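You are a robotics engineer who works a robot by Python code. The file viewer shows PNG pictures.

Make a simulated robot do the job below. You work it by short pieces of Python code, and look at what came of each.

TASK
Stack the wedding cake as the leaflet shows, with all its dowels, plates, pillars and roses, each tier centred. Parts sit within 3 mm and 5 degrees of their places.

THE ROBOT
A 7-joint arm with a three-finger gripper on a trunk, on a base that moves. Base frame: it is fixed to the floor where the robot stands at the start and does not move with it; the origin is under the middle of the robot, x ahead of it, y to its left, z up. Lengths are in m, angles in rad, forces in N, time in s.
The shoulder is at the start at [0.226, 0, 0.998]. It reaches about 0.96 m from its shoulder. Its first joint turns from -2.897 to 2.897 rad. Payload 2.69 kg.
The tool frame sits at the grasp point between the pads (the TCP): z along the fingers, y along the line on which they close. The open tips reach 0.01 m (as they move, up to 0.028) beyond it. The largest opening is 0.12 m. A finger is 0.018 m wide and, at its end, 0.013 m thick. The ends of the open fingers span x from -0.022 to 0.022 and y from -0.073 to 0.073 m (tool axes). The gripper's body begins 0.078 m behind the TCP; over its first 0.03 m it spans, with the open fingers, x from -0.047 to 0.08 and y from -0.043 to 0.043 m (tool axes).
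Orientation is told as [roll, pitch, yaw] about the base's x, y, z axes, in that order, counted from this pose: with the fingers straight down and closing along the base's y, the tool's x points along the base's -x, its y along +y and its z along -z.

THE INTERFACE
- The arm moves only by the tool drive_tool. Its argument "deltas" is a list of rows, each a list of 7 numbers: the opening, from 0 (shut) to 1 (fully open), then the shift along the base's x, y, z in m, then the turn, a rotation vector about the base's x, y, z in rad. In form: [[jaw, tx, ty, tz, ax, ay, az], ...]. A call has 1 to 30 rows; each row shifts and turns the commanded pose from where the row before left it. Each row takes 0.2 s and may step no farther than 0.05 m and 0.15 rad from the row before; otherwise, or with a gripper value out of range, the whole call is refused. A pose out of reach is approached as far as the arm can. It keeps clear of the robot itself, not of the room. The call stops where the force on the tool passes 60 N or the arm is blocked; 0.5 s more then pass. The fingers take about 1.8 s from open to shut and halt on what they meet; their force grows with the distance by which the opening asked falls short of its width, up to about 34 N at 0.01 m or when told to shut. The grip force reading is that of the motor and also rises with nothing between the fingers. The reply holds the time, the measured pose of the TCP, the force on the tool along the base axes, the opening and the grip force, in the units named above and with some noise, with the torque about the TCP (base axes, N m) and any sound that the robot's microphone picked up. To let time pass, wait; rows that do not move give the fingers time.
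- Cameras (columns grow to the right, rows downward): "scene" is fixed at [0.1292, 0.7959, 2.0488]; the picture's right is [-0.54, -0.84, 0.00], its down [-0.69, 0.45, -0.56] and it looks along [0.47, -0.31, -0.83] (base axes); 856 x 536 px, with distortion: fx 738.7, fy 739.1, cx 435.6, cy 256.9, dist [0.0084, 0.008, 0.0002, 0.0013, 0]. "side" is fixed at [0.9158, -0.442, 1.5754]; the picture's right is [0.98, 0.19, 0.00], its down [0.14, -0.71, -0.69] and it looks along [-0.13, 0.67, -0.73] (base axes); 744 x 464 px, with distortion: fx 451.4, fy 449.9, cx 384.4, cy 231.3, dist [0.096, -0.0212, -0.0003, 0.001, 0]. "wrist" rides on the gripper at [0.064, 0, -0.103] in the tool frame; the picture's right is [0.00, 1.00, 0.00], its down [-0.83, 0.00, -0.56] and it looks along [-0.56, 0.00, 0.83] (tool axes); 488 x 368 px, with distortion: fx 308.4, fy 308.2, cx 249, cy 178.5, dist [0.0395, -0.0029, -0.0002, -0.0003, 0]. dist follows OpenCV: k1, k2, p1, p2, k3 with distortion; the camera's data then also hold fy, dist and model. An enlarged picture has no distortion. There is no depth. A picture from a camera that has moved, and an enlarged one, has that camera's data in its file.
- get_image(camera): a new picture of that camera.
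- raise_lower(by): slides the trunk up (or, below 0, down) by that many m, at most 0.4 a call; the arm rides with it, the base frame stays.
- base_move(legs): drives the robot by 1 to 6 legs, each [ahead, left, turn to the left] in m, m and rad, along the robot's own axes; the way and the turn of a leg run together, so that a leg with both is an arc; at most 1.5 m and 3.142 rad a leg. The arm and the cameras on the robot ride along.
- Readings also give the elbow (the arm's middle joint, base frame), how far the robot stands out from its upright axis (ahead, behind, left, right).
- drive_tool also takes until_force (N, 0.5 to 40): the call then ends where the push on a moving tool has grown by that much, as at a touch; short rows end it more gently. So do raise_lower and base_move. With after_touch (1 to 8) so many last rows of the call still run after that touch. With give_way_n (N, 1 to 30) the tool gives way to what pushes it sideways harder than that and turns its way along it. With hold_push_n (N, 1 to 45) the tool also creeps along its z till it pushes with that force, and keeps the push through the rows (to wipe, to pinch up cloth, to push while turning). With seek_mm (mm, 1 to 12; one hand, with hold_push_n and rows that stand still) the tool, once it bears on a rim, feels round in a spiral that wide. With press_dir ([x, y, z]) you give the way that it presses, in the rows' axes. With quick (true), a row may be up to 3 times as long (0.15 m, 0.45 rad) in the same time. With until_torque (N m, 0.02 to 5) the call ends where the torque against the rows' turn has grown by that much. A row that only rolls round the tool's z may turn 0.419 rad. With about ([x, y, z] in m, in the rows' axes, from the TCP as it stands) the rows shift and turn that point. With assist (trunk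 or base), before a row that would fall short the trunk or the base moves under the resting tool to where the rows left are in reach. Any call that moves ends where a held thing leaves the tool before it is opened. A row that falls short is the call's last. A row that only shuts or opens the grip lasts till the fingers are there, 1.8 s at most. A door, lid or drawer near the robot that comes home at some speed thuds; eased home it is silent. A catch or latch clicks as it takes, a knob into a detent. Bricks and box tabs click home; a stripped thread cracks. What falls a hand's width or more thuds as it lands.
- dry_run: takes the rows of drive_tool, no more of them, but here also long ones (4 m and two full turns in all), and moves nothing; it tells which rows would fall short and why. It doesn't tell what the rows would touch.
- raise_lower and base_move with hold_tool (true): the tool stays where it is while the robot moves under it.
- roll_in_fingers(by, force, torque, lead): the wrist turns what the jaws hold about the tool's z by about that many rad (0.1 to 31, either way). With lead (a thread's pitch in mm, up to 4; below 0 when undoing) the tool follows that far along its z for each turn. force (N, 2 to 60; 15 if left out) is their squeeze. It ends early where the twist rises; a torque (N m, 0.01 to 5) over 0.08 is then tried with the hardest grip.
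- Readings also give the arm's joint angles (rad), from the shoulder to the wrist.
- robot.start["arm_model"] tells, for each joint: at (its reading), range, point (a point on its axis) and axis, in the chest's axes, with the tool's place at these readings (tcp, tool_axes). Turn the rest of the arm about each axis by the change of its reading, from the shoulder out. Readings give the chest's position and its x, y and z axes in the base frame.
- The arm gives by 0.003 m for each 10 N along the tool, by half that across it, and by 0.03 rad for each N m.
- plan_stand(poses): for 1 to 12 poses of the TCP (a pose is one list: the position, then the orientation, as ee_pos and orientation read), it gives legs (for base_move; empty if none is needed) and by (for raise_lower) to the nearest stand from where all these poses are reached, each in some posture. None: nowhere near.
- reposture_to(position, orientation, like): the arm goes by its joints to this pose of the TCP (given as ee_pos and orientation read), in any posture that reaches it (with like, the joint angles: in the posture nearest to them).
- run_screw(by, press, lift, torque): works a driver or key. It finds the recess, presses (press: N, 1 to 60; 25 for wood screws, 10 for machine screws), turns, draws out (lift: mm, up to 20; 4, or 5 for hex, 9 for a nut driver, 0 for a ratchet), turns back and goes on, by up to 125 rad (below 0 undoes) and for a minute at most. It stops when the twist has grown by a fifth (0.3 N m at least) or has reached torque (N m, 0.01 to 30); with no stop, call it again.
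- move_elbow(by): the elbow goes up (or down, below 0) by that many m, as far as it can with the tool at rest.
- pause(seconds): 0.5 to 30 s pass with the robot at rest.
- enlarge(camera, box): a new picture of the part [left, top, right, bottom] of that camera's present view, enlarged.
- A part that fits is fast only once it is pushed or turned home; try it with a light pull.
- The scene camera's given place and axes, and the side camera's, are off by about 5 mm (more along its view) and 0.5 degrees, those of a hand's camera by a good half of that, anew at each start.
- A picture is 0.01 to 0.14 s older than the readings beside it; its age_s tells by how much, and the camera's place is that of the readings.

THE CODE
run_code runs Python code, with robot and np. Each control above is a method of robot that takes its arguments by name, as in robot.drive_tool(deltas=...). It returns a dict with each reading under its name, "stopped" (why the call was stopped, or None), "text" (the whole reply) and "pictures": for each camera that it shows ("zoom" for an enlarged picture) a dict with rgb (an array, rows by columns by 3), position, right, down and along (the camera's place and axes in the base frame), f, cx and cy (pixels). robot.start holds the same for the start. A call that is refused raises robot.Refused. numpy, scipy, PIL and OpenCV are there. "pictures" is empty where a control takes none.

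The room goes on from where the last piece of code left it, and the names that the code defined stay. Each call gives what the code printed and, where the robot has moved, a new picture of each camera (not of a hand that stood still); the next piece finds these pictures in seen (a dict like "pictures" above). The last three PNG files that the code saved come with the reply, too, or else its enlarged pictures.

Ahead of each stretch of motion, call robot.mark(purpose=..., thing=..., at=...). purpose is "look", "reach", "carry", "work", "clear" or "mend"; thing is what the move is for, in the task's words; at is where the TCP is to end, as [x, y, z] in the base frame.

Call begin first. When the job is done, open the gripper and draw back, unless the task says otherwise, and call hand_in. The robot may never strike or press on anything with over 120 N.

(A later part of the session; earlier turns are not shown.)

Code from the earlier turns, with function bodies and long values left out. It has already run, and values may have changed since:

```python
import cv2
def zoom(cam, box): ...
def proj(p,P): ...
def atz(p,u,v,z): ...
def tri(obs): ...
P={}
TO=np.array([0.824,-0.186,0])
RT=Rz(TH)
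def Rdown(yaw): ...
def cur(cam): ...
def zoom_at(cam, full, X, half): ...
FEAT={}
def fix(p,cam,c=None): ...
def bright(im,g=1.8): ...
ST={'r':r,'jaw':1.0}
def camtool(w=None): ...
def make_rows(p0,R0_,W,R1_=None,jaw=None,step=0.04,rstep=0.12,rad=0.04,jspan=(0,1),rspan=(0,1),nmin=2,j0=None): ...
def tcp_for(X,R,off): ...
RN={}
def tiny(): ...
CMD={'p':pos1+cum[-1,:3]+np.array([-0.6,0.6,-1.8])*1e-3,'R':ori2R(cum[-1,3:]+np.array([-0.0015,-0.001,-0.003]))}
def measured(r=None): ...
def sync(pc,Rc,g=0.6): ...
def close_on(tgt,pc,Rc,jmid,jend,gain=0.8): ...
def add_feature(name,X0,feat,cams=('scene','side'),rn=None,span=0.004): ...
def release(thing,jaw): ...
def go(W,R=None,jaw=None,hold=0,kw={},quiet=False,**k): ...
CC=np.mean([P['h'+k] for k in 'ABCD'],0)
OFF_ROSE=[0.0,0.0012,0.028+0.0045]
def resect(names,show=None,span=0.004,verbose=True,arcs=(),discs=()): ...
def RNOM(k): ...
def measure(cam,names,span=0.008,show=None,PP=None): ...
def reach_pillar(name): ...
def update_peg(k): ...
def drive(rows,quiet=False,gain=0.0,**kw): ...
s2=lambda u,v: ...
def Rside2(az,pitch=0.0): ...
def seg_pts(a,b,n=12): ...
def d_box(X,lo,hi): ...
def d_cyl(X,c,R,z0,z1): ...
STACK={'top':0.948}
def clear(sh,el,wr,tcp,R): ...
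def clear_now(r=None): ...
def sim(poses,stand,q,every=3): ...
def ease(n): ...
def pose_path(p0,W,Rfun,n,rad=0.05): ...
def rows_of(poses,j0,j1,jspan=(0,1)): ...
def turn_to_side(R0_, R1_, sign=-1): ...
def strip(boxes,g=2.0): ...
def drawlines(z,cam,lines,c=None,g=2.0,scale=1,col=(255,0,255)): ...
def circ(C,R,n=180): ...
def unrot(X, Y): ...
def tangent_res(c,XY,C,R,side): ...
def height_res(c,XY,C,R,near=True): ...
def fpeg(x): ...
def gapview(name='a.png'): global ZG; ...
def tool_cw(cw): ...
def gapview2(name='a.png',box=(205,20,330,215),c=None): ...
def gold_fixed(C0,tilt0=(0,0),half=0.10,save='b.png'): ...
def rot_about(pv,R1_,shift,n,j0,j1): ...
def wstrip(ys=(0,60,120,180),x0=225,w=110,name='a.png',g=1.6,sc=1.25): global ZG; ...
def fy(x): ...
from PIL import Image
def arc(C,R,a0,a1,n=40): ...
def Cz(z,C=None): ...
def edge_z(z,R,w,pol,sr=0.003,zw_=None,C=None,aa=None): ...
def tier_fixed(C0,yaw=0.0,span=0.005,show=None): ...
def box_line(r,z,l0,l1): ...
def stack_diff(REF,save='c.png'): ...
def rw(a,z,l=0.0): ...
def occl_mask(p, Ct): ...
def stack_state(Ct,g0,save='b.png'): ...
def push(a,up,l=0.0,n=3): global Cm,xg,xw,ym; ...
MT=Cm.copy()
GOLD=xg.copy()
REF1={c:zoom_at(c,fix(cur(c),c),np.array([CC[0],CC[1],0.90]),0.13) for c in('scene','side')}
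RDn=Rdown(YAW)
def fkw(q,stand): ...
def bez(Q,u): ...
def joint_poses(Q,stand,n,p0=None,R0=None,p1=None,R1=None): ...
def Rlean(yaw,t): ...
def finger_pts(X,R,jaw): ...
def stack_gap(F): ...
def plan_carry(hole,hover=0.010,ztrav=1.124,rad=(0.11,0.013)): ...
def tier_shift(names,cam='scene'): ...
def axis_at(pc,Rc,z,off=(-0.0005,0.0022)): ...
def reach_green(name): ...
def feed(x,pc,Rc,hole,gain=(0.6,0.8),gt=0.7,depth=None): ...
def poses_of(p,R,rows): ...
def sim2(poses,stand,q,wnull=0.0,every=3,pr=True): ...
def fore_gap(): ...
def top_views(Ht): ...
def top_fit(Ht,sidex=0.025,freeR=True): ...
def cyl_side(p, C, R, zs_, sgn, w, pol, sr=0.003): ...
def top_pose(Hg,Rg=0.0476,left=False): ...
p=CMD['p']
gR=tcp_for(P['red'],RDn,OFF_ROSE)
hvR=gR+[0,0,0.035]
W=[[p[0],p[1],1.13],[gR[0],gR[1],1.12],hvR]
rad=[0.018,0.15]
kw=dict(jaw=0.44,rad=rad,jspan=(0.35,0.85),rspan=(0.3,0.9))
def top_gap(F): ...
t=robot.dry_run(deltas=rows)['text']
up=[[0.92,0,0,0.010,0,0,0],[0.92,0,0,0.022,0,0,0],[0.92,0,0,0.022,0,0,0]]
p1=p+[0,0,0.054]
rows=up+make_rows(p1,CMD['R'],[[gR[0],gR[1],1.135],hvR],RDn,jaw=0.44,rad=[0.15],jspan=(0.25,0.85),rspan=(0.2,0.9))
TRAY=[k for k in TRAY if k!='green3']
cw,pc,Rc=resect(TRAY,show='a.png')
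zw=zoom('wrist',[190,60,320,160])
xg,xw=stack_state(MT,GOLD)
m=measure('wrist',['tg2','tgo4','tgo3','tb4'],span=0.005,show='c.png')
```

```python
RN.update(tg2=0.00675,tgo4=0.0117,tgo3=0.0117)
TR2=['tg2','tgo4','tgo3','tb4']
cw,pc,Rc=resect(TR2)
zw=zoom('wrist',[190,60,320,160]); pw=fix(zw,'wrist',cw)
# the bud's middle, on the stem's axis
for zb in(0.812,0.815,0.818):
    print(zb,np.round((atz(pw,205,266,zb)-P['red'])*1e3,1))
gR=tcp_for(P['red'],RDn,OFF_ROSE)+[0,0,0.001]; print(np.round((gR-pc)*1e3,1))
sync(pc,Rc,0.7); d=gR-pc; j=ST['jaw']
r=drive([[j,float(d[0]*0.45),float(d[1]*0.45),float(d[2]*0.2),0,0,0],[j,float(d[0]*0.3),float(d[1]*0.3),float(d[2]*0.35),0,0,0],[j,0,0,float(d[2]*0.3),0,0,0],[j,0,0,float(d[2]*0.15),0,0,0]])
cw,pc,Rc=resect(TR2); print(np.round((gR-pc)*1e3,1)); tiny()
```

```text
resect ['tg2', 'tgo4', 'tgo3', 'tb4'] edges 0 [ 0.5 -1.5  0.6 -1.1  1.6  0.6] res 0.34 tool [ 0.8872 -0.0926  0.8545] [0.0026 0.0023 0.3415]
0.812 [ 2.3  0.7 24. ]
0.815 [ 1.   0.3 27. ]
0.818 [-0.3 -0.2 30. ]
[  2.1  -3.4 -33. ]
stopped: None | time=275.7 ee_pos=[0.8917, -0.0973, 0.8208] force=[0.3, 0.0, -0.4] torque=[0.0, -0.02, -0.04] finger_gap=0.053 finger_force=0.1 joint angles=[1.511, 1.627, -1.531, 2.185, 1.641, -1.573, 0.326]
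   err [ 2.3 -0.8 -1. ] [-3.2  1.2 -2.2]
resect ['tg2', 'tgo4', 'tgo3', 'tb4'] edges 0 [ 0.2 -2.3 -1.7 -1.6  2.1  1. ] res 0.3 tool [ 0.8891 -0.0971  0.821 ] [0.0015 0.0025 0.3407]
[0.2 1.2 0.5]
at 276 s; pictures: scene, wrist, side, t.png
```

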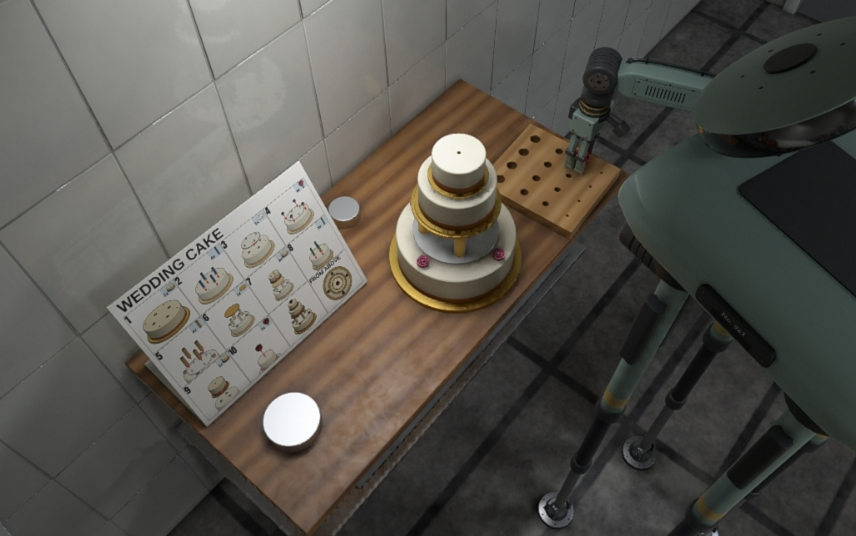

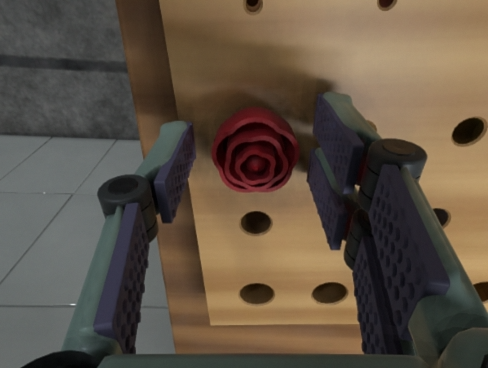

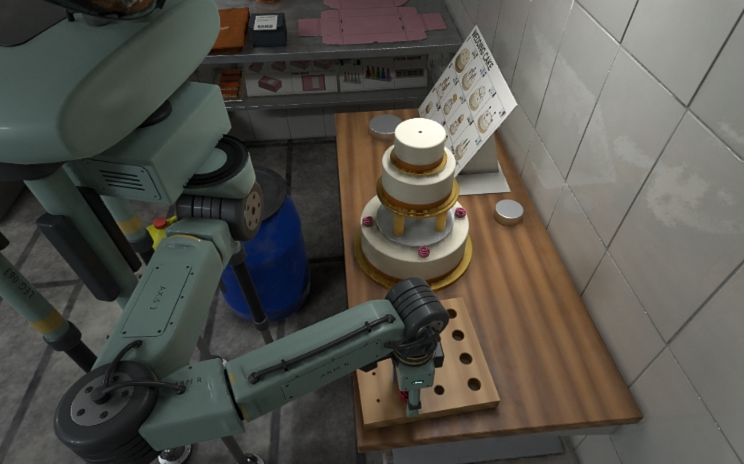

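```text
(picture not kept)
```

```python
z_before=zoom('wrist',[200,100,310,205])
r=close_on(gR-[0,0,0.0005],pc,Rc,0.37,0.255,gain=0.6)
cw,pc,Rc=resect(TR2); print(np.round((gR-pc)*1e3,1),'rose base in tool',np.round(Rc.T@(P['red']-pc)*1e3,1))
z_grip=zoom('wrist',[200,100,310,205])
Image.fromarray(np.hstack([bright(z_before['rgb'],1.5),bright(z_grip['rgb'],1.5)])).save('a.png')
```

```text
stopped: None | time=276.9 ee_pos=[0.8914, -0.0973, 0.8207] force=[-0.3, -0.5, -0.2] torque=[-0.02, 0.0, 0.02] finger_gap=0.0367 finger_force=14.3 joint angles=[1.511, 1.627, -1.532, 2.185, 1.639, -1.573, 0.326]
   err [ 2.2 -1.  -0.7] [-3.1  0.6 -2. ]
resect ['tg2', 'tgo4'] edges 0 [ 0.5 -1.9 -1.8  0.6  0.6 -0.6] res 0.02 tool [ 0.8889 -0.097   0.8211] [-0.001   0.0046  0.3413]
[0.4 1.1 0.4] rose base in tool [-0.9  2.1 33.1]
at 277 s; pictures: scene, wrist, side, a.png
```

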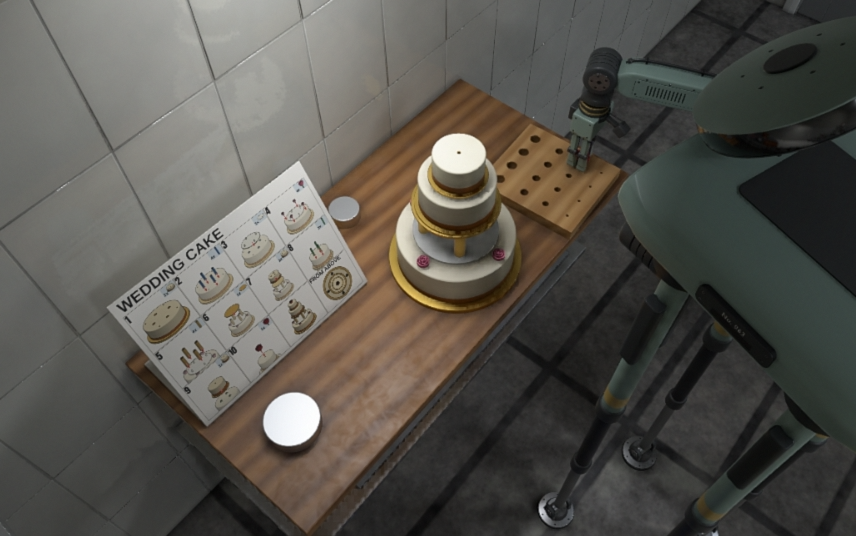

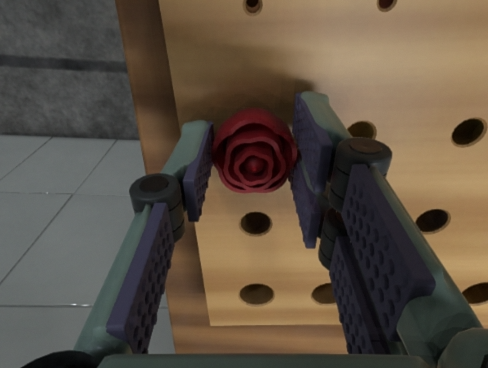

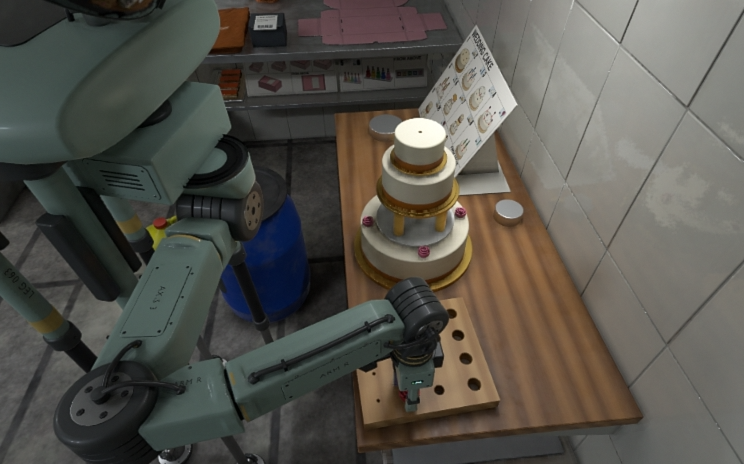

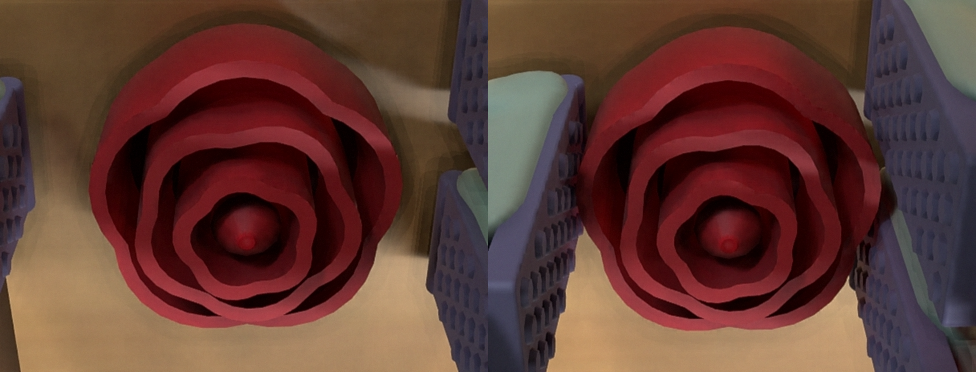

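```python
OFF_RED=np.array([-0.0009,0.0017,0.0331]); RR=Rdown(-0.15)
endR=P['top']-RR@OFF_RED; hvR=endR+[0,0,0.033]
sync(pc,Rc,0.6); p=CMD['p']
W=[[p[0],p[1],1.157],[hvR[0],hvR[1],1.157],hvR]; kw=dict(rad=[0.16,0.005],rspan=(0.25,0.8))
rows=make_rows(p,CMD['R'],W,RR,**kw)
print([(round(np.linalg.norm((X-CC)[:2]),3),round(X[2]-0.056,3)) for X,R in poses_of(p,CMD['R'],rows)[1:]])
t=robot.dry_run(deltas=rows)['text']; print(t); assert 'every row' in t
robot.mark(purpose='carry',thing='red rose',at=list(map(float,endR)))
r=go(W,RR,**kw); clear_now()
pc,Rc=camtool(); print('base - hole by arm',np.round((pc+Rc@OFF_RED-P['top'])*1e3,1))
zs=zoom_at('scene',fix(cur('scene'),'scene'),P['top']+[0,0,0.015],0.03); zd=zoom_at('side',fix(cur('side'),'side'),P['top']+[0,0,0.015],0.03)
Image.fromarray(np.hstack([bright(zs['rgb'],1.2)[:460],bright(zd['rgb'],1.2)[:460]])).save('a.png')
z_h=zoom('wrist',[200,100,310,205]); Image.fromarray(np.hstack([bright(z_grip['rgb'],1.5),bright(z_h['rgb'],1.5)])).save('b.png')
```

```text
[(np.float64(0.376), np.float64(0.779)), (np.float64(0.376), np.float64(0.813)), (np.float64(0.376), np.float64(0.853)), (np.float64(0.376), np.float64(0.893)), (np.float64(0.376), np.float64(0.933)), (np.float64(0.374), np.float64(0.973)), (np.float64(0.366), np.float64(1.011)), (np.float64(0.348), np.float64(1.047)), (np.float64(0.319), np.float64(1.074)), (np.float64(0.283), np.float64(1.091)), (np.float64(0.244), np.float64(1.1)), (np.float64(0.205), np.float64(1.101)), (np.float64(0.165), np.float64(1.101)), (np.float64(0.125), np.float64(1.101)), (np.float64(0.085), np.float64(1.101)), (np.float64(0.045), np.float64(1.101)), (np.float64(0.011), np.float64(1.101)), (np.float64(0.002), np.float64(1.095))]
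every row is in reach
stopped: None | time=281.1 ee_pos=[0.8436, 0.2775, 1.1542] force=[0.0, 0.3, 0.2] torque=[0.01, 0.01, -0.02] finger_gap=0.0367 finger_force=13.3 joint angles=[0.468, 2.105, -0.984, 1.738, 2.25, -1.963, 1.716]
   err [-1.5  1.7  2.9] [ 2.6 -1.7  2.5]
   elbow [0.032 0.135 1.23 ] wrist [0.158 0.434 1.389] clear (('wrist', 'stack'), 0.134)
base - hole by arm [-1.8  1.9 35.8]
at 281 s; pictures: scene, wrist, side, a.png, b.png
```

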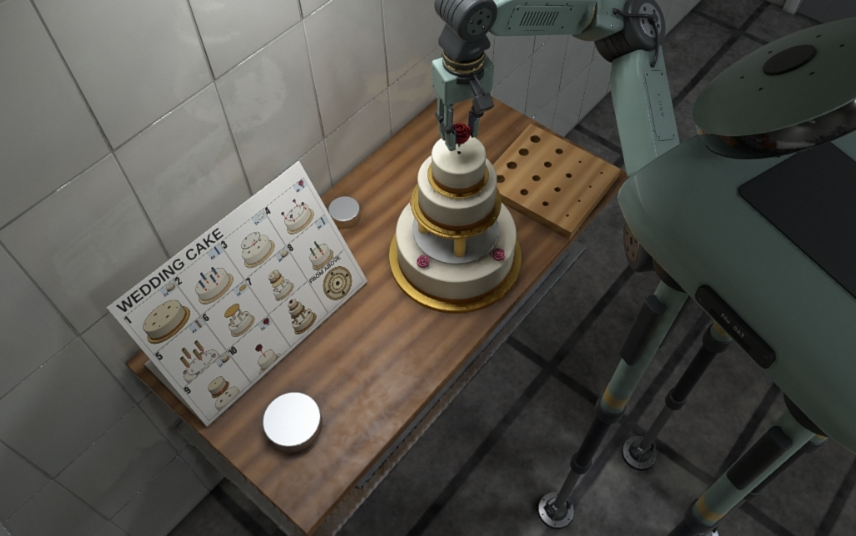

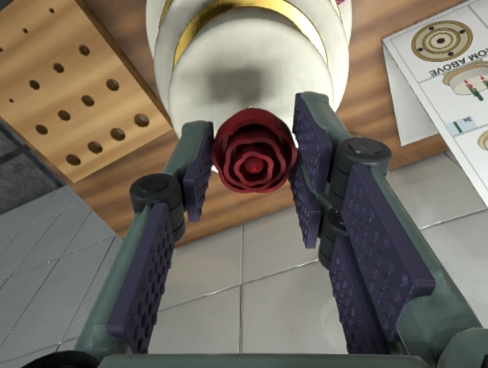

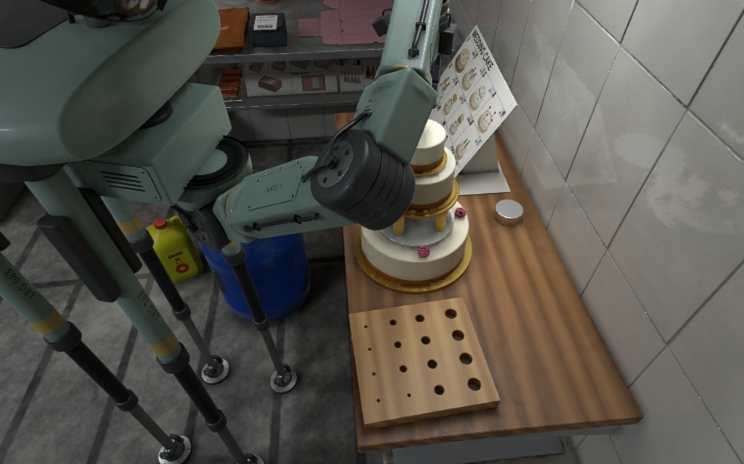

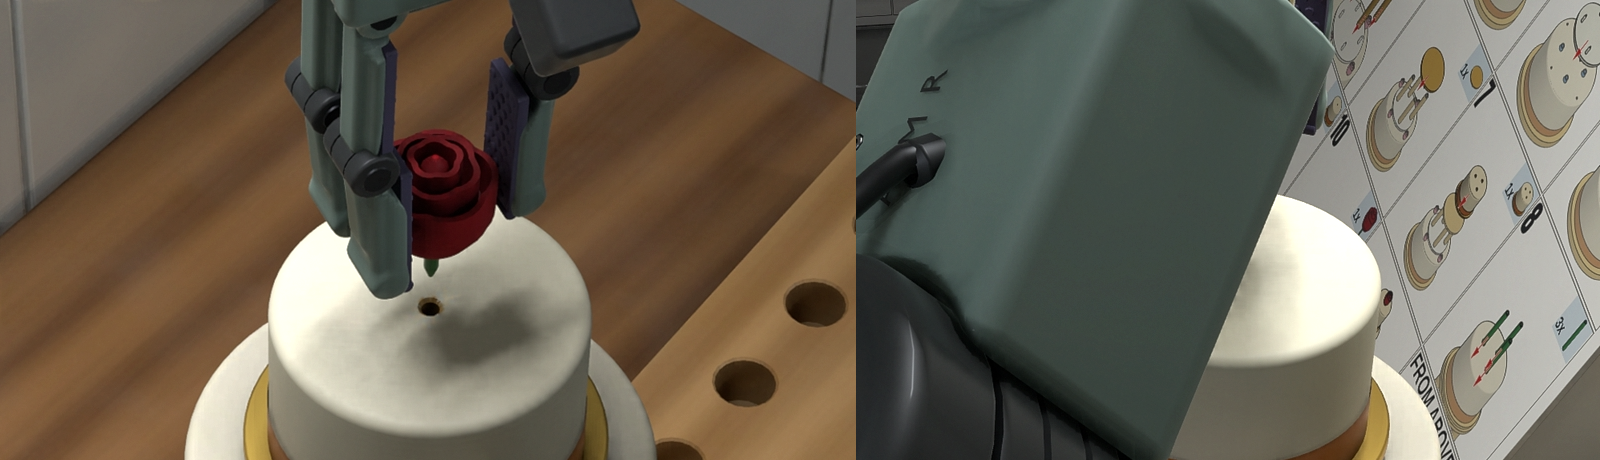

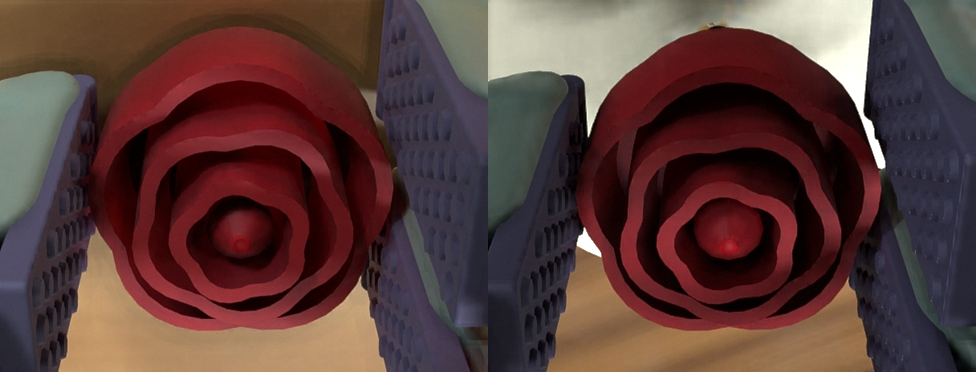

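```python
def red_measure(save='a.png'):
    Ct=P['top']
    D=[dict(C=Ct-[0,0,0.0042],R=0.0472,th=0.0005,w=(0.33,0.33,0.33),pol=0),dict(C=Ct-[0,0,0.0558],R=0.0553,th=0.0042,w=(0.5,0.5,-1),pol=-1),dict(C=MT-[0,0,0.0042],R=0.0726,th=0.0005,w=(0,0,1),pol=-1)]
    cw,pc,Rc=resect(['tb2','tb4','tg2','tgo4','tgo3'],discs=D,span=0.006)
    zf=zoom('wrist',[130,0,380,188]); L=[circ(d['C'],d['R'],150) for d in D]+[circ(Ct,0.0037,24)]
    Image.fromarray(drawlines(zf,'wrist',L,c=cw,g=1.1,scale=2)).save('b.png')
    zs=zoom_at('scene',fix(cur('scene'),'scene'),Ct+[0,0,0.025],0.03); ps=fix(zs,'scene')
    base=pc+Rc@OFF_RED; print('base - hole',np.round((base-Ct)*1e3,2))
    L=[[pc+Rc@(OFF_RED+[0,0,t]) for t in (-0.0295,0,0.015,0.02,0.025)]]
    im=drawlines(zs,'scene',L,g=1.4,scale=3); c=(proj(ps,base)[0]*3).astype(int); Image.fromarray(im[c[1]-330:c[1]+330,c[0]-250:c[0]+250]).save(save)
    return cw,pc,Rc,zs,ps,c
cw,pc,Rc,zs,ps,c3=red_measure()
```

```text
resect ['tb2', 'tb4', 'tg2', 'tgo4', 'tgo3'] edges 73 [ 0.8 -1.2  2.6 -0.1 -5.4  1.2] res 0.22 tool [0.8434 0.2779 1.1512] [-0.0014 -0.0008 -0.15  ]
base - hole [-1.37  1.93 32.96]
at 281 s; pictures: b.png, a.png
```

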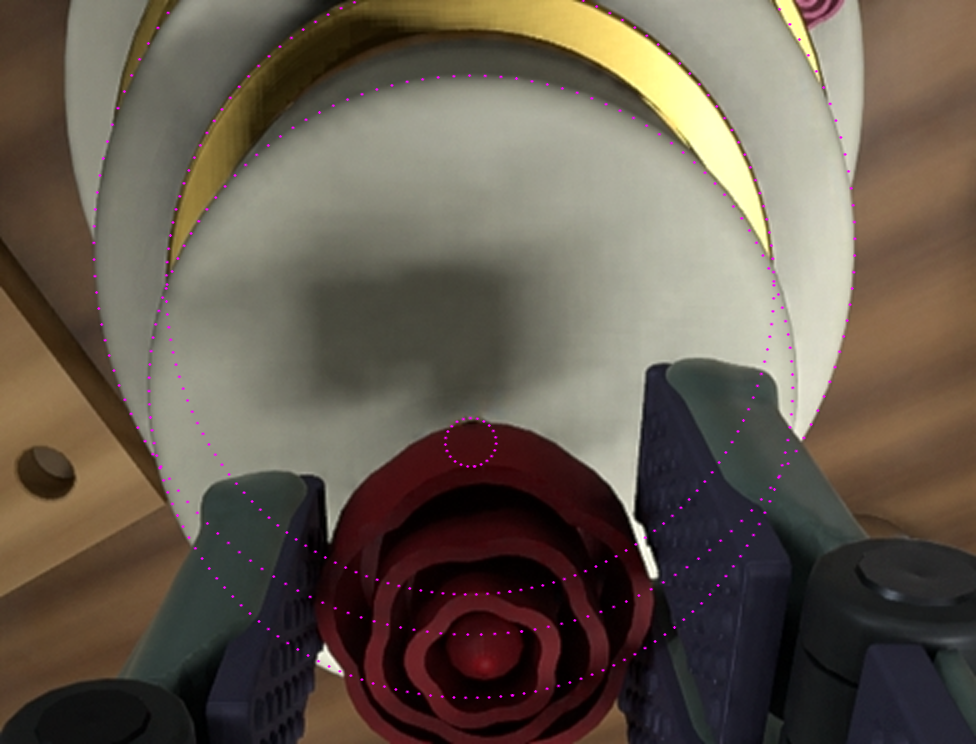

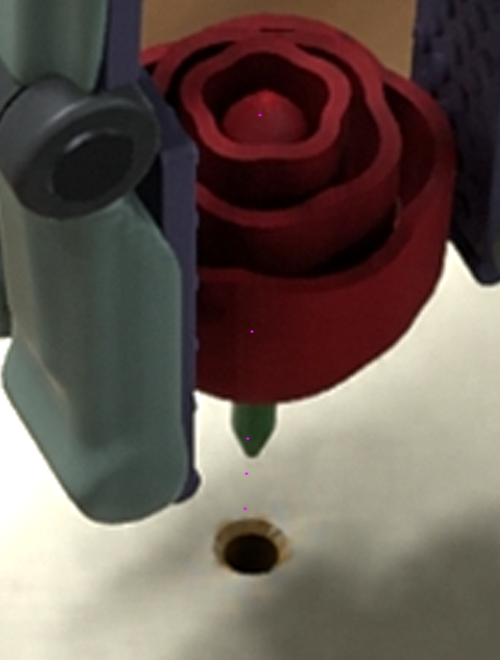

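```python
def crop2px(u,v): return ((np.array([u,v])+c3-[250,330])+0.5)/3-0.5
ub=crop2px(266,98); ut=crop2px(252.5,455)
pw=fix(z_h,'wrist',cw)
B,res=tri([(ps,*ub),(pw,239,247)]); print('bud - hole',np.round((B-P['top'])*1e3,2),np.round(np.array(res)*1e3,2),'in tool',np.round(Rc.T@(B-pc)*1e3,1))
for L_ in(0.048,0.050,0.052):
    T=atz(ps,*ut,B[2]-L_); print(L_,'tip - hole',np.round((T-P['top'])*1e3,2))
```

```text
bud - hole [-1.52  1.37 64.4 ] [0.03 0.03] in tool [-0.9  1.1  1.7]
0.048 tip - hole [-2.29  1.89 16.4 ]
0.05 tip - hole [-0.8  0.8 14.4]
0.052 tip - hole [ 0.69 -0.28 12.4 ]
at 281 s; pictures: none, as the robot has not moved
```

```python
j=ST['jaw']; c=np.array([0.0013,-0.00125])*0.75
r=drive([[j,float(c[0]*0.6),float(c[1]*0.6),-0.003,0,0,0],[j,float(c[0]*0.4),float(c[1]*0.4),-0.005,0,0,0],[j,0,0,-0.003,0,0,0]])
pa,Ra=camtool(); print('base - hole by arm',np.round((pa+Ra@OFF_RED-P['top'])*1e3,1))
zs_old,ps_old=zs,ps
cw,pc,Rc,zs,ps,c3=red_measure()
z_h=zoom('wrist',[200,100,310,205])
# follow the bud from the last picture by template
def track(z0,p0,uv0,z1,p1,Xg,h=14):
    a=z0['rgb'].astype(np.float32); b=z1['rgb'].astype(np.float32); u0=np.round(uv0).astype(int); g=np.round(proj(p1,Xg)[0]).astype(int); s=h+14
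    M=cv2.matchTemplate(b[g[1]-s:g[1]+s+1,g[0]-s:g[0]+s+1],a[u0[1]-h:u0[1]+h+1,u0[0]-h:u0[0]+h+1],cv2.TM_CCOEFF_NORMED)
    i,k=np.unravel_index(M.argmax(),M.shape); sub=lambda m0,m1,m2:0.5*(m0-m2)/(m0-2*m1+m2)
    return g+np.array([k+sub(*M[i,k-1:k+2]),i+sub(*M[i-1:i+2,k])])-14+(uv0-u0),M.max()
ub2,sc=track(zs_old,ps_old,ub,zs,ps,pc+Rc@np.array([-0.0009,0.0011,0.0017]),h=24)
B2,res=tri([(ps,*ub2),(fix(z_h,'wrist',cw),239,247)]); print('bud - hole',np.round((B2-P['top'])*1e3,2),np.round(np.array(res)*1e3,2),round(sc,2))
```

```text
stopped: None | time=282.0 ee_pos=[0.847, 0.2738, 1.1412] force=[-0.3, 0.8, 0.1] torque=[-0.01, 0.01, -0.01] finger_gap=0.0367 finger_force=13.3 joint angles=[0.48, 2.082, -0.993, 1.77, 2.234, -1.948, 1.717]
   err [ 0.7 -0.9  0.9] [ 1.6 -1.8  1.2]
base - hole by arm [ 1.3 -1.5 22.7]
resect ['tb2', 'tb4', 'tg2', 'tgo4', 'tgo3'] edges 70 [ 1.  -1.1  1.7  0.2 -4.   0.6] res 0.17 tool [0.8461 0.2749 1.1389] [-0.0015 -0.0008 -0.1504]
base - hole [ 1.33 -1.08 20.63]
bud - hole [ 1.44 -1.68 51.58] [0.02 0.02] 0.97
at 282 s; pictures: scene, wrist, side, b.png, a.png
```

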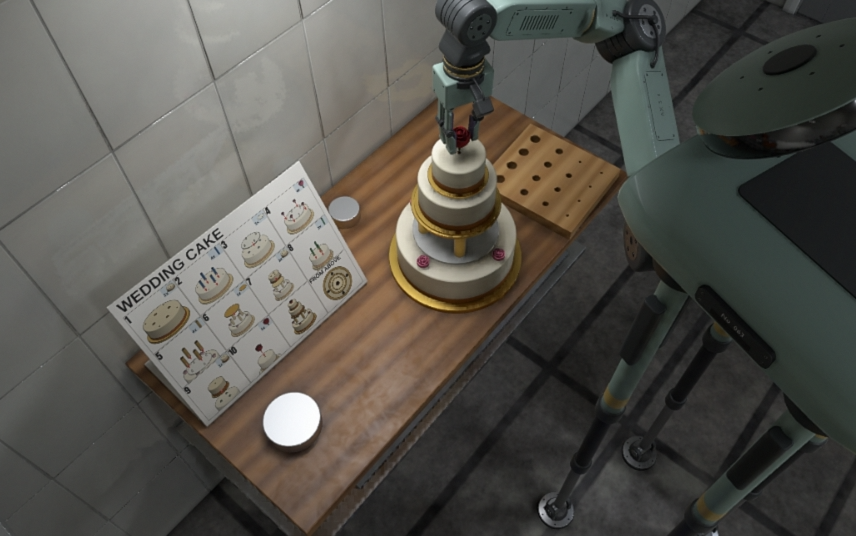

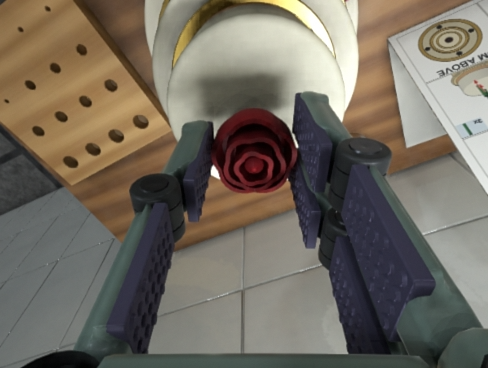

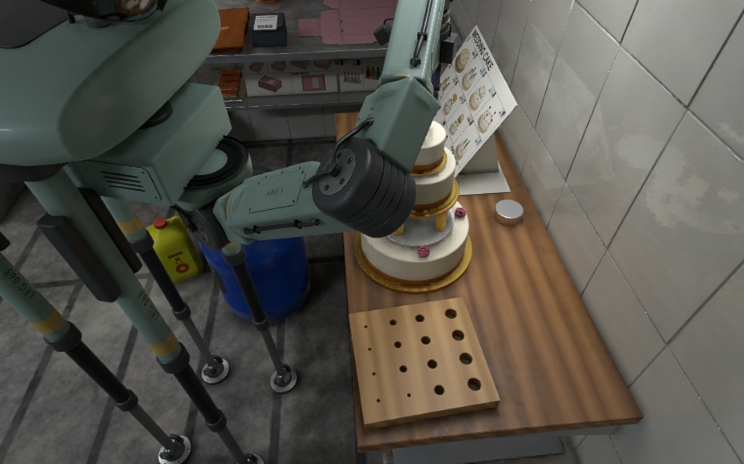

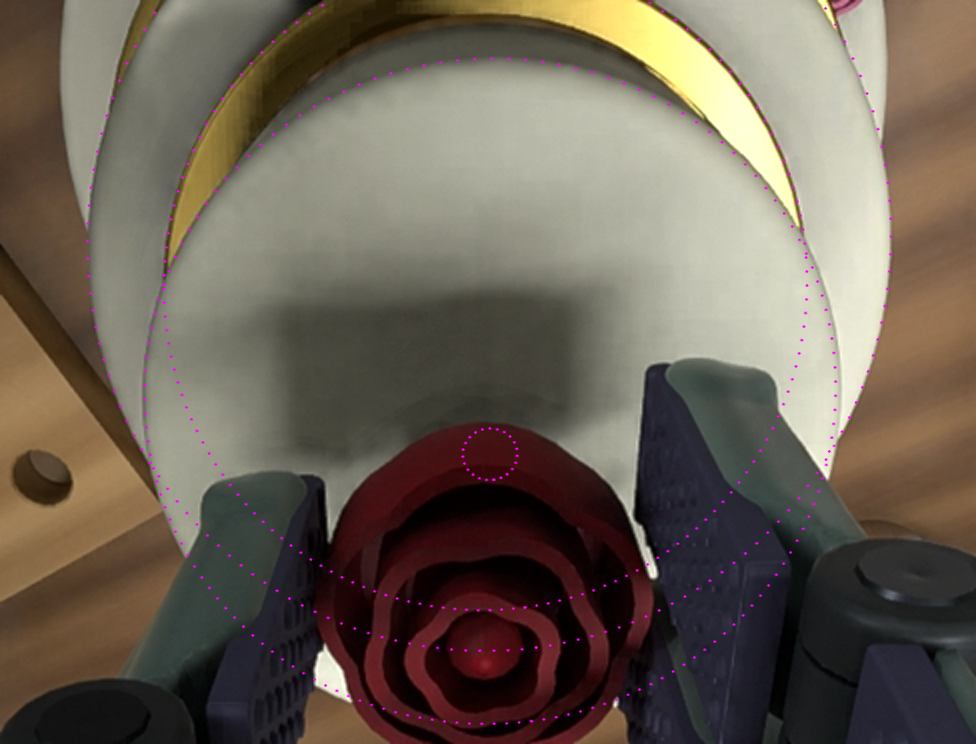

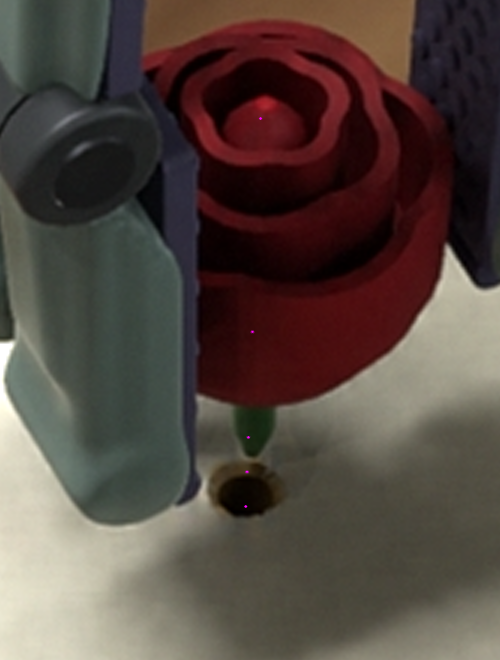

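```python
def bud_now():
    global cw,pc,Rc,zs,ps,c3,z_h
    cw,pc,Rc,zs,ps,c3=red_measure(); z_h=zoom('wrist',[200,100,310,205])
    ub2,sc=track(zs_old,ps_old,ub,zs,ps,pc+Rc@np.array([-0.0009,0.0011,0.0017]),h=24)
    B2,res=tri([(ps,*ub2),(fix(z_h,'wrist',cw),239,247)]); print('bud - hole',np.round((B2-P['top'])*1e3,2),np.round(np.array(res)*1e3,2),round(sc,2)); return B2-P['top']
r=drive([[j,-0.0009,0.0011,-0.0008,0,0,0],[j,0,0,-0.0017,0,0,0]])
dB_=bud_now()
```

```text
stopped: None | time=282.7 ee_pos=[0.8457, 0.2756, 1.1392] force=[0.3, 0.0, -0.2] torque=[-0.01, 0.0, -0.03] finger_gap=0.0367 finger_force=14.0 joint angles=[0.48, 2.08, -0.995, 1.778, 2.234, -1.943, 1.723]
   err [-0.1 -0.8  1.5] [ 1.1 -2.7  1.4]
resect ['tb2', 'tb4', 'tg2', 'tgo4', 'tgo3'] edges 79 [ 1.3 -0.7  2.7  1.2 -3.5  0.3] res 0.22 tool [0.8446 0.2758 1.1365] [-0.0017 -0.0012 -0.1497]
base - hole [-0.13 -0.2  18.32]
bud - hole [-0.09 -0.75 49.51] [0.06 0.06] 0.97
at 283 s; pictures: scene, wrist, side, b.png, a.png
```

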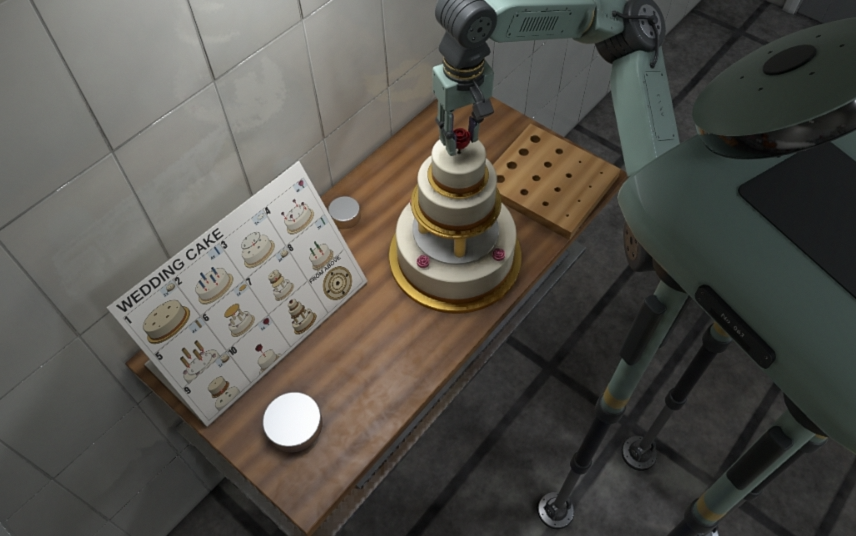

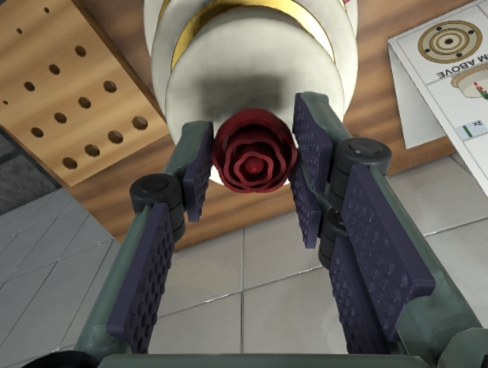

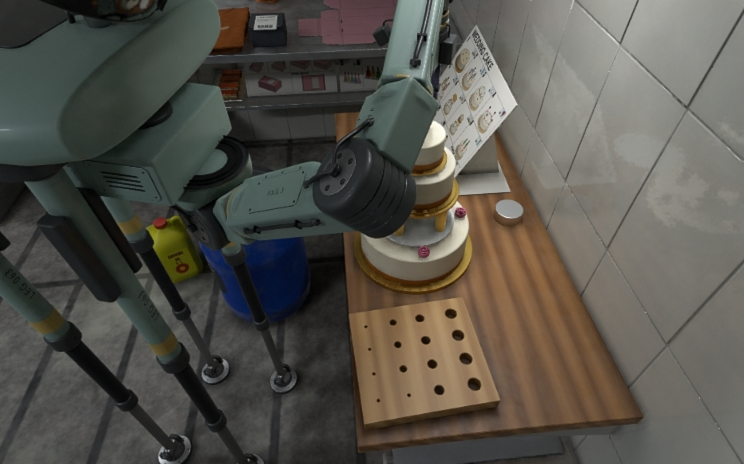

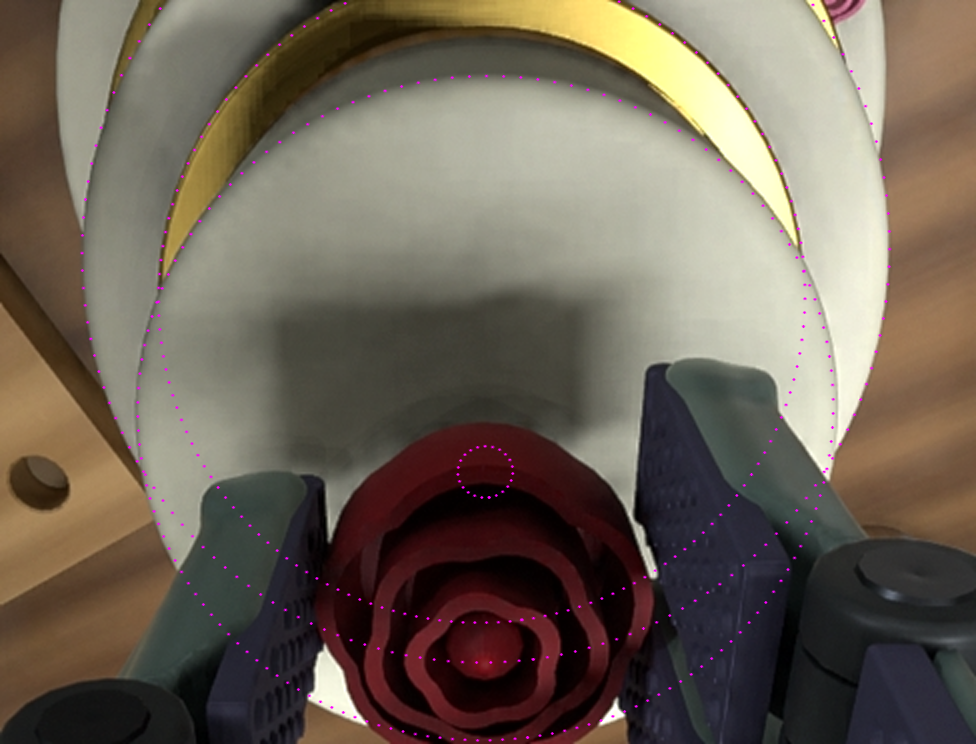

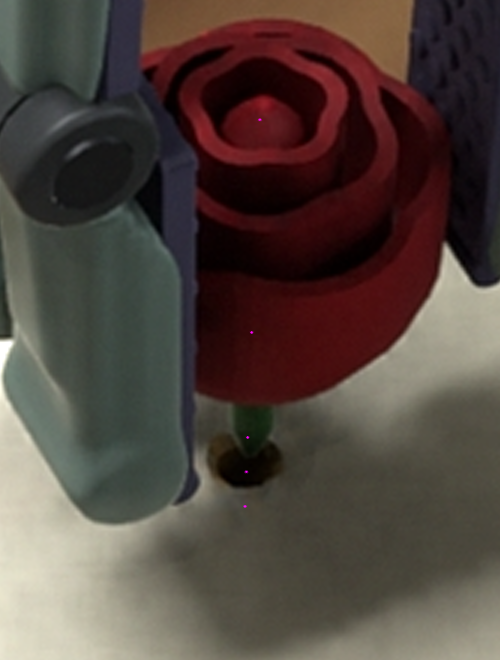

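```python
rows=[[j,0,0.0006,-0.002,0,0,0],[j,0,0,-0.004,0,0,0],[j,0,0,-0.004,0,0,0],[j,0,0,-0.0035,0,0,0],[j,0,0,-0.0025,0,0,0],[j,0,0,-0.0015,0,0,0],[j,0,0,-0.001,0,0,0],[j,0,0,-0.0008,0,0,0]]
r=drive(rows,until_force=4)
dB_=bud_now()
```

```text
stopped: None | time=284.7 ee_pos=[0.8471, 0.2753, 1.12] force=[0.1, 0.1, -0.6] torque=[0.05, 0.0, 0.01] finger_gap=0.036 finger_force=13.3 joint angles=[0.485, 2.051, -1.014, 1.822, 2.211, -1.915, 1.731]
   err [ 1.8 -1.2  1.2] [ 1.6 -1.8  0.7]
resect ['tb2', 'tb4', 'tg2', 'tgo4', 'tgo3'] edges 81 [ 1.2 -3.3  1.7 -2.5 -3.2 -3.4] res 0.36 tool [0.8448 0.2769 1.1161] [-0.0034 -0.0036 -0.1474]
base - hole [ 0.1   0.81 -2.12]
bud - hole [-0.69  0.72 31.87] [0.91 0.91] 0.87
at 285 s; pictures: scene, wrist, side, b.png, a.png
```

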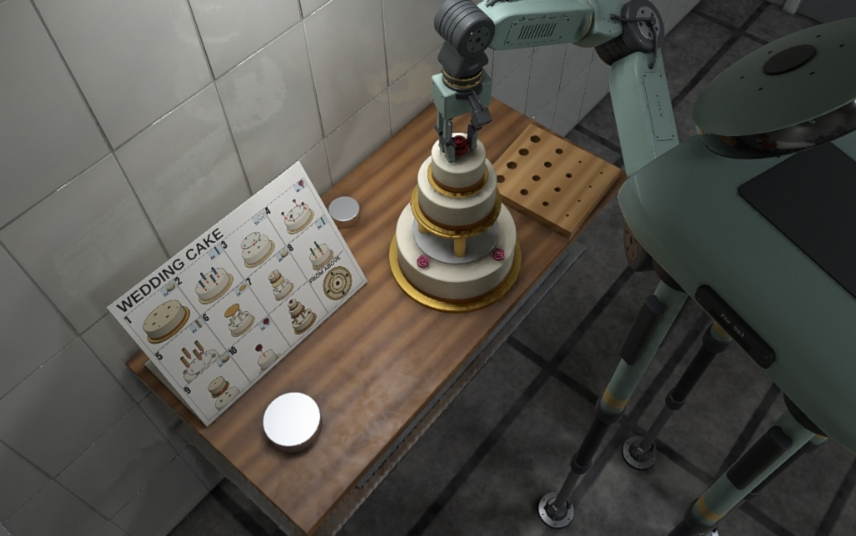

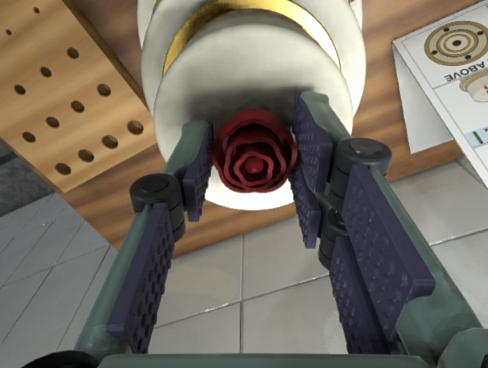

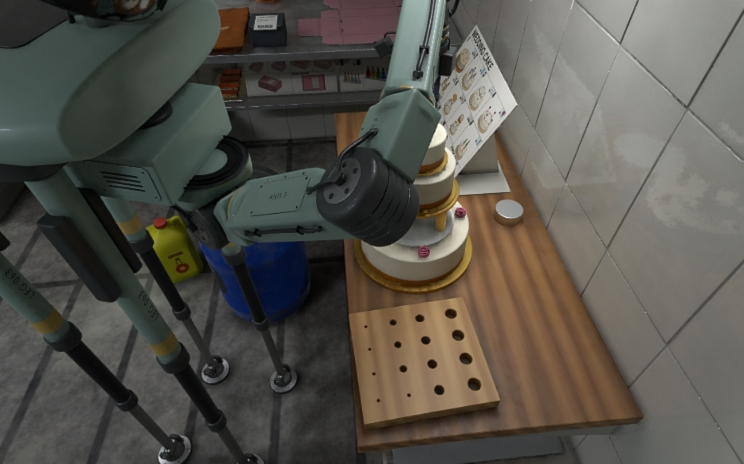

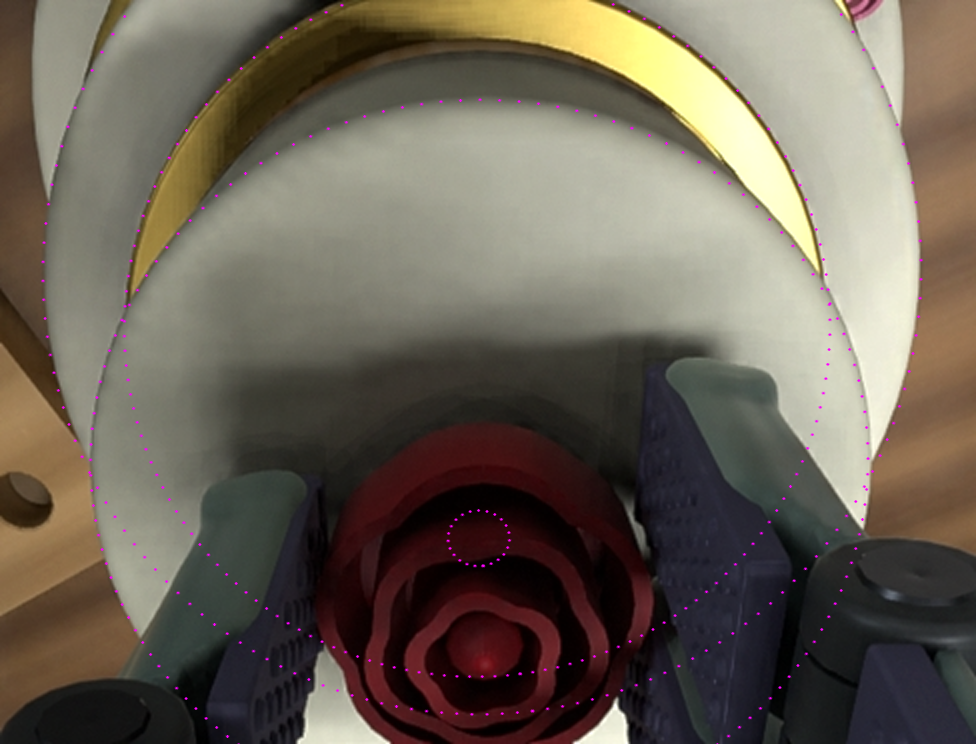

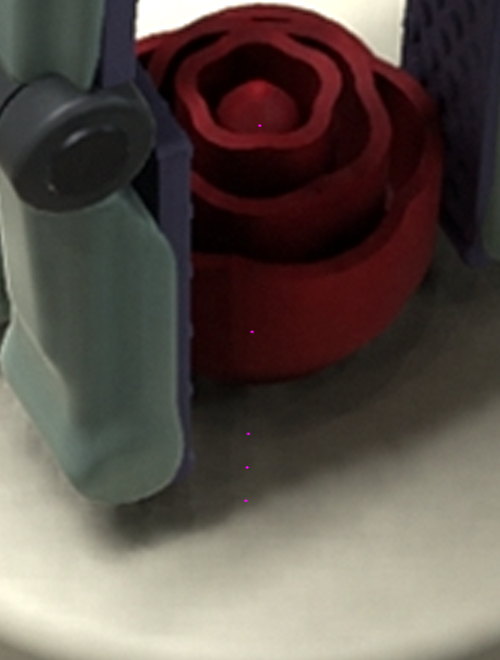

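```python
r=release('red rose',0.46)
p=CMD['p']; endP=np.array([0.84,-0.03,1.02])
robot.mark(purpose='clear',thing='red rose',at=list(map(float,endP)))
up=[[0.46,0,0,0.008,0,0,0],[0.46,0,0,0.016,0,0,0],[0.46,0,0,0.012,0,0,0]]
p1=p+[0,0,0.036]
rows=up+make_rows(p1,CMD['R'],[[0.84,0.08,p1[2]],endP],Rdown(0.1),jaw=0.7,rad=[0.07],jspan=(0.4,0.95),rspan=(0.3,0.9))
print([(round(np.linalg.norm((X-CC)[:2]),3),round(X[2]-0.028,3)) for X,R in poses_of(p,CMD['R'],rows)[1:]])
t=robot.dry_run(deltas=rows)['text']; print(t); assert 'every row' in t
r=drive(rows); clear_now()
```

```text
stopped: None | time=285.4 ee_pos=[0.8468, 0.2749, 1.1198] force=[0.4, -0.4, 0.0] mean force=[-0.05, -0.06, 0.13] torque=[-0.01, -0.02, -0.03] finger_gap=0.0553 finger_force=0.0 joint angles=[0.487, 2.051, -1.014, 1.824, 2.213, -1.915, 1.733]
   err [ 1.5 -1.6  1. ] [ 1.7 -1.8  0.6]
[(np.float64(0.001), np.float64(1.098)), (np.float64(0.001), np.float64(1.114)), (np.float64(0.001), np.float64(1.126)), (np.float64(0.014), np.float64(1.126)), (np.float64(0.046), np.float64(1.126)), (np.float64(0.085), np.float64(1.126)), (np.float64(0.123), np.float64(1.126)), (np.float64(0.162), np.float64(1.123)), (np.float64(0.197), np.float64(1.109)), (np.float64(0.228), np.float64(1.086)), (np.float64(0.253), np.float64(1.057)), (np.float64(0.278), np.float64(1.028)), (np.float64(0.299), np.float64(1.002)), (np.float64(0.307), np.float64(0.992))]
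every row is in reach
stopped: None | time=288.7 ee_pos=[0.8413, -0.0316, 1.0205] force=[-0.1, -0.2, 0.1] torque=[-0.04, -0.01, 0.02] finger_gap=0.0839 finger_force=0.1 joint angles=[1.492, 1.874, -1.03, 2.187, 2.147, -1.799, 0.744]
   err [ 0.9 -2.1  0.5] [ 1.2  0.4 -4.4]
   elbow [-0.251 -0.008  1.154] wrist [0.063 0.141 1.255] clear (('wrist', 'stack'), 0.169)
at 289 s; pictures: scene, wrist, side
```

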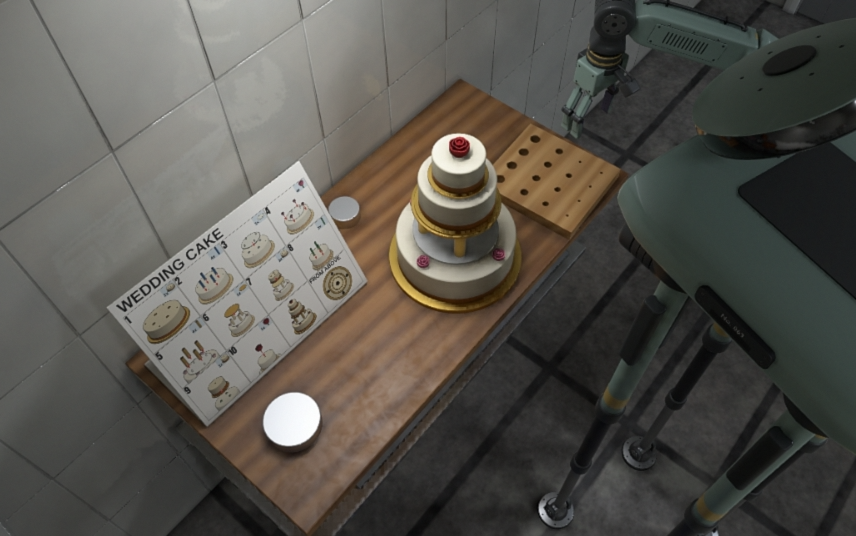

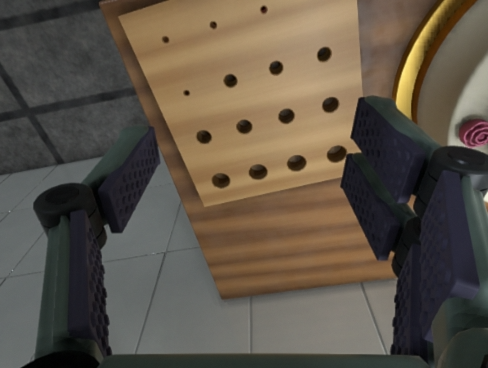

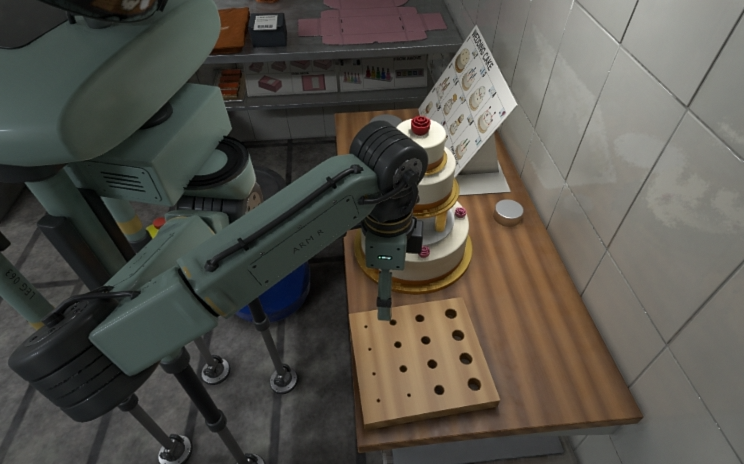

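```python
Ct=P['top']
zs=zoom_at('scene',fix(cur('scene'),'scene'),Ct-[0,0,0.02],0.075); zd=zoom_at('side',fix(cur('side'),'side'),Ct-[0,0,0.02],0.075)
ps,pd=fix(zs,'scene'),fix(zd,'side')
Lc=[circ(Ct-[0,0,0.0558],0.0553,90),circ(MT-[0,0,0.0042],0.0726,120),[Ct+[0,0,0.031]]]
Image.fromarray(np.hstack([drawlines(zs,'scene',Lc,g=1.15)[:460],drawlines(zd,'side',Lc,g=1.15)[:460]])).save('c.png')
# outlines of the top tier and the middle tier
for nm,C,R,hs in(('top',Ct,0.0474,Ct[2]-np.linspace(0.007,0.016,5)),('mid',MT,0.0728,MT[2]-np.linspace(0.008,0.03,5))):
    for cam,p_ in(('scene',ps),('side',pd)):
        for sgn in(1,-1):
            d_,c_,N=cyl_side(p_,C,R,hs,sgn,(0,0.3,0.7),0); print(nm,cam,sgn,np.round(N[:2],2),np.round(d_,2),np.round(c_))
zs2=zoom_at('scene',fix(cur('scene'),'scene'),Ct+[0,0,0.015],0.02); zd2=zoom_at('side',fix(cur('side'),'side'),Ct+[0,0,0.015],0.02)
t=[]
for z,cm in((zs2,'scene'),(zd2,'side')):
    im=drawlines(z,cm,[[Ct+[0,0,0.031],Ct]],g=1.4,scale=3); c=(proj(fix(z,cm),Ct+[0,0,0.015])[0]*3).astype(int); t.append(im[c[1]-280:c[1]+280,c[0]-280:c[0]+280])
Image.fromarray(np.hstack(t)).save('b.png')
stack_diff(REF1,'a.png')
```

```text
top scene 1 [-0.63 -0.78] [-0.18  1.26  0.33  0.39  0.32] [90. 51. 51. 65. 62.]
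top scene -1 [0.54 0.84] [1.23 3.   0.51 0.46 0.46] [98. 29. 20. 42. 56.]
top side 1 [1.   0.03] [ 1.27 -0.55 -1.27  2.48  1.41] [88. 59. 56. 50. 44.]
top side -1 [-0.99 -0.16] [-1.29  0.16 -2.24  2.99  2.74] [12. 13.  2.  1.  1.]
mid scene 1 [-0.65 -0.76] [-0.8  -1.38 -2.16 -0.15 -0.07] [54. 50. 54. 37. 34.]
mid scene -1 [0.52 0.86] [-0.04 -0.05 -1.45 -2.45  1.64] [114.  92.  62.  52.   9.]
mid side 1 [ 1.   -0.01] [-0.67 -0.07 -0.1  -0.15  3.  ] [27. 52. 58. 39. 48.]
mid side -1 [-0.98 -0.19] [-0.73  2.69 -1.34 -2.7  -2.34] [1. 0. 1. 2. 4.]
at 289 s; pictures: c.png, b.png, a.png
```

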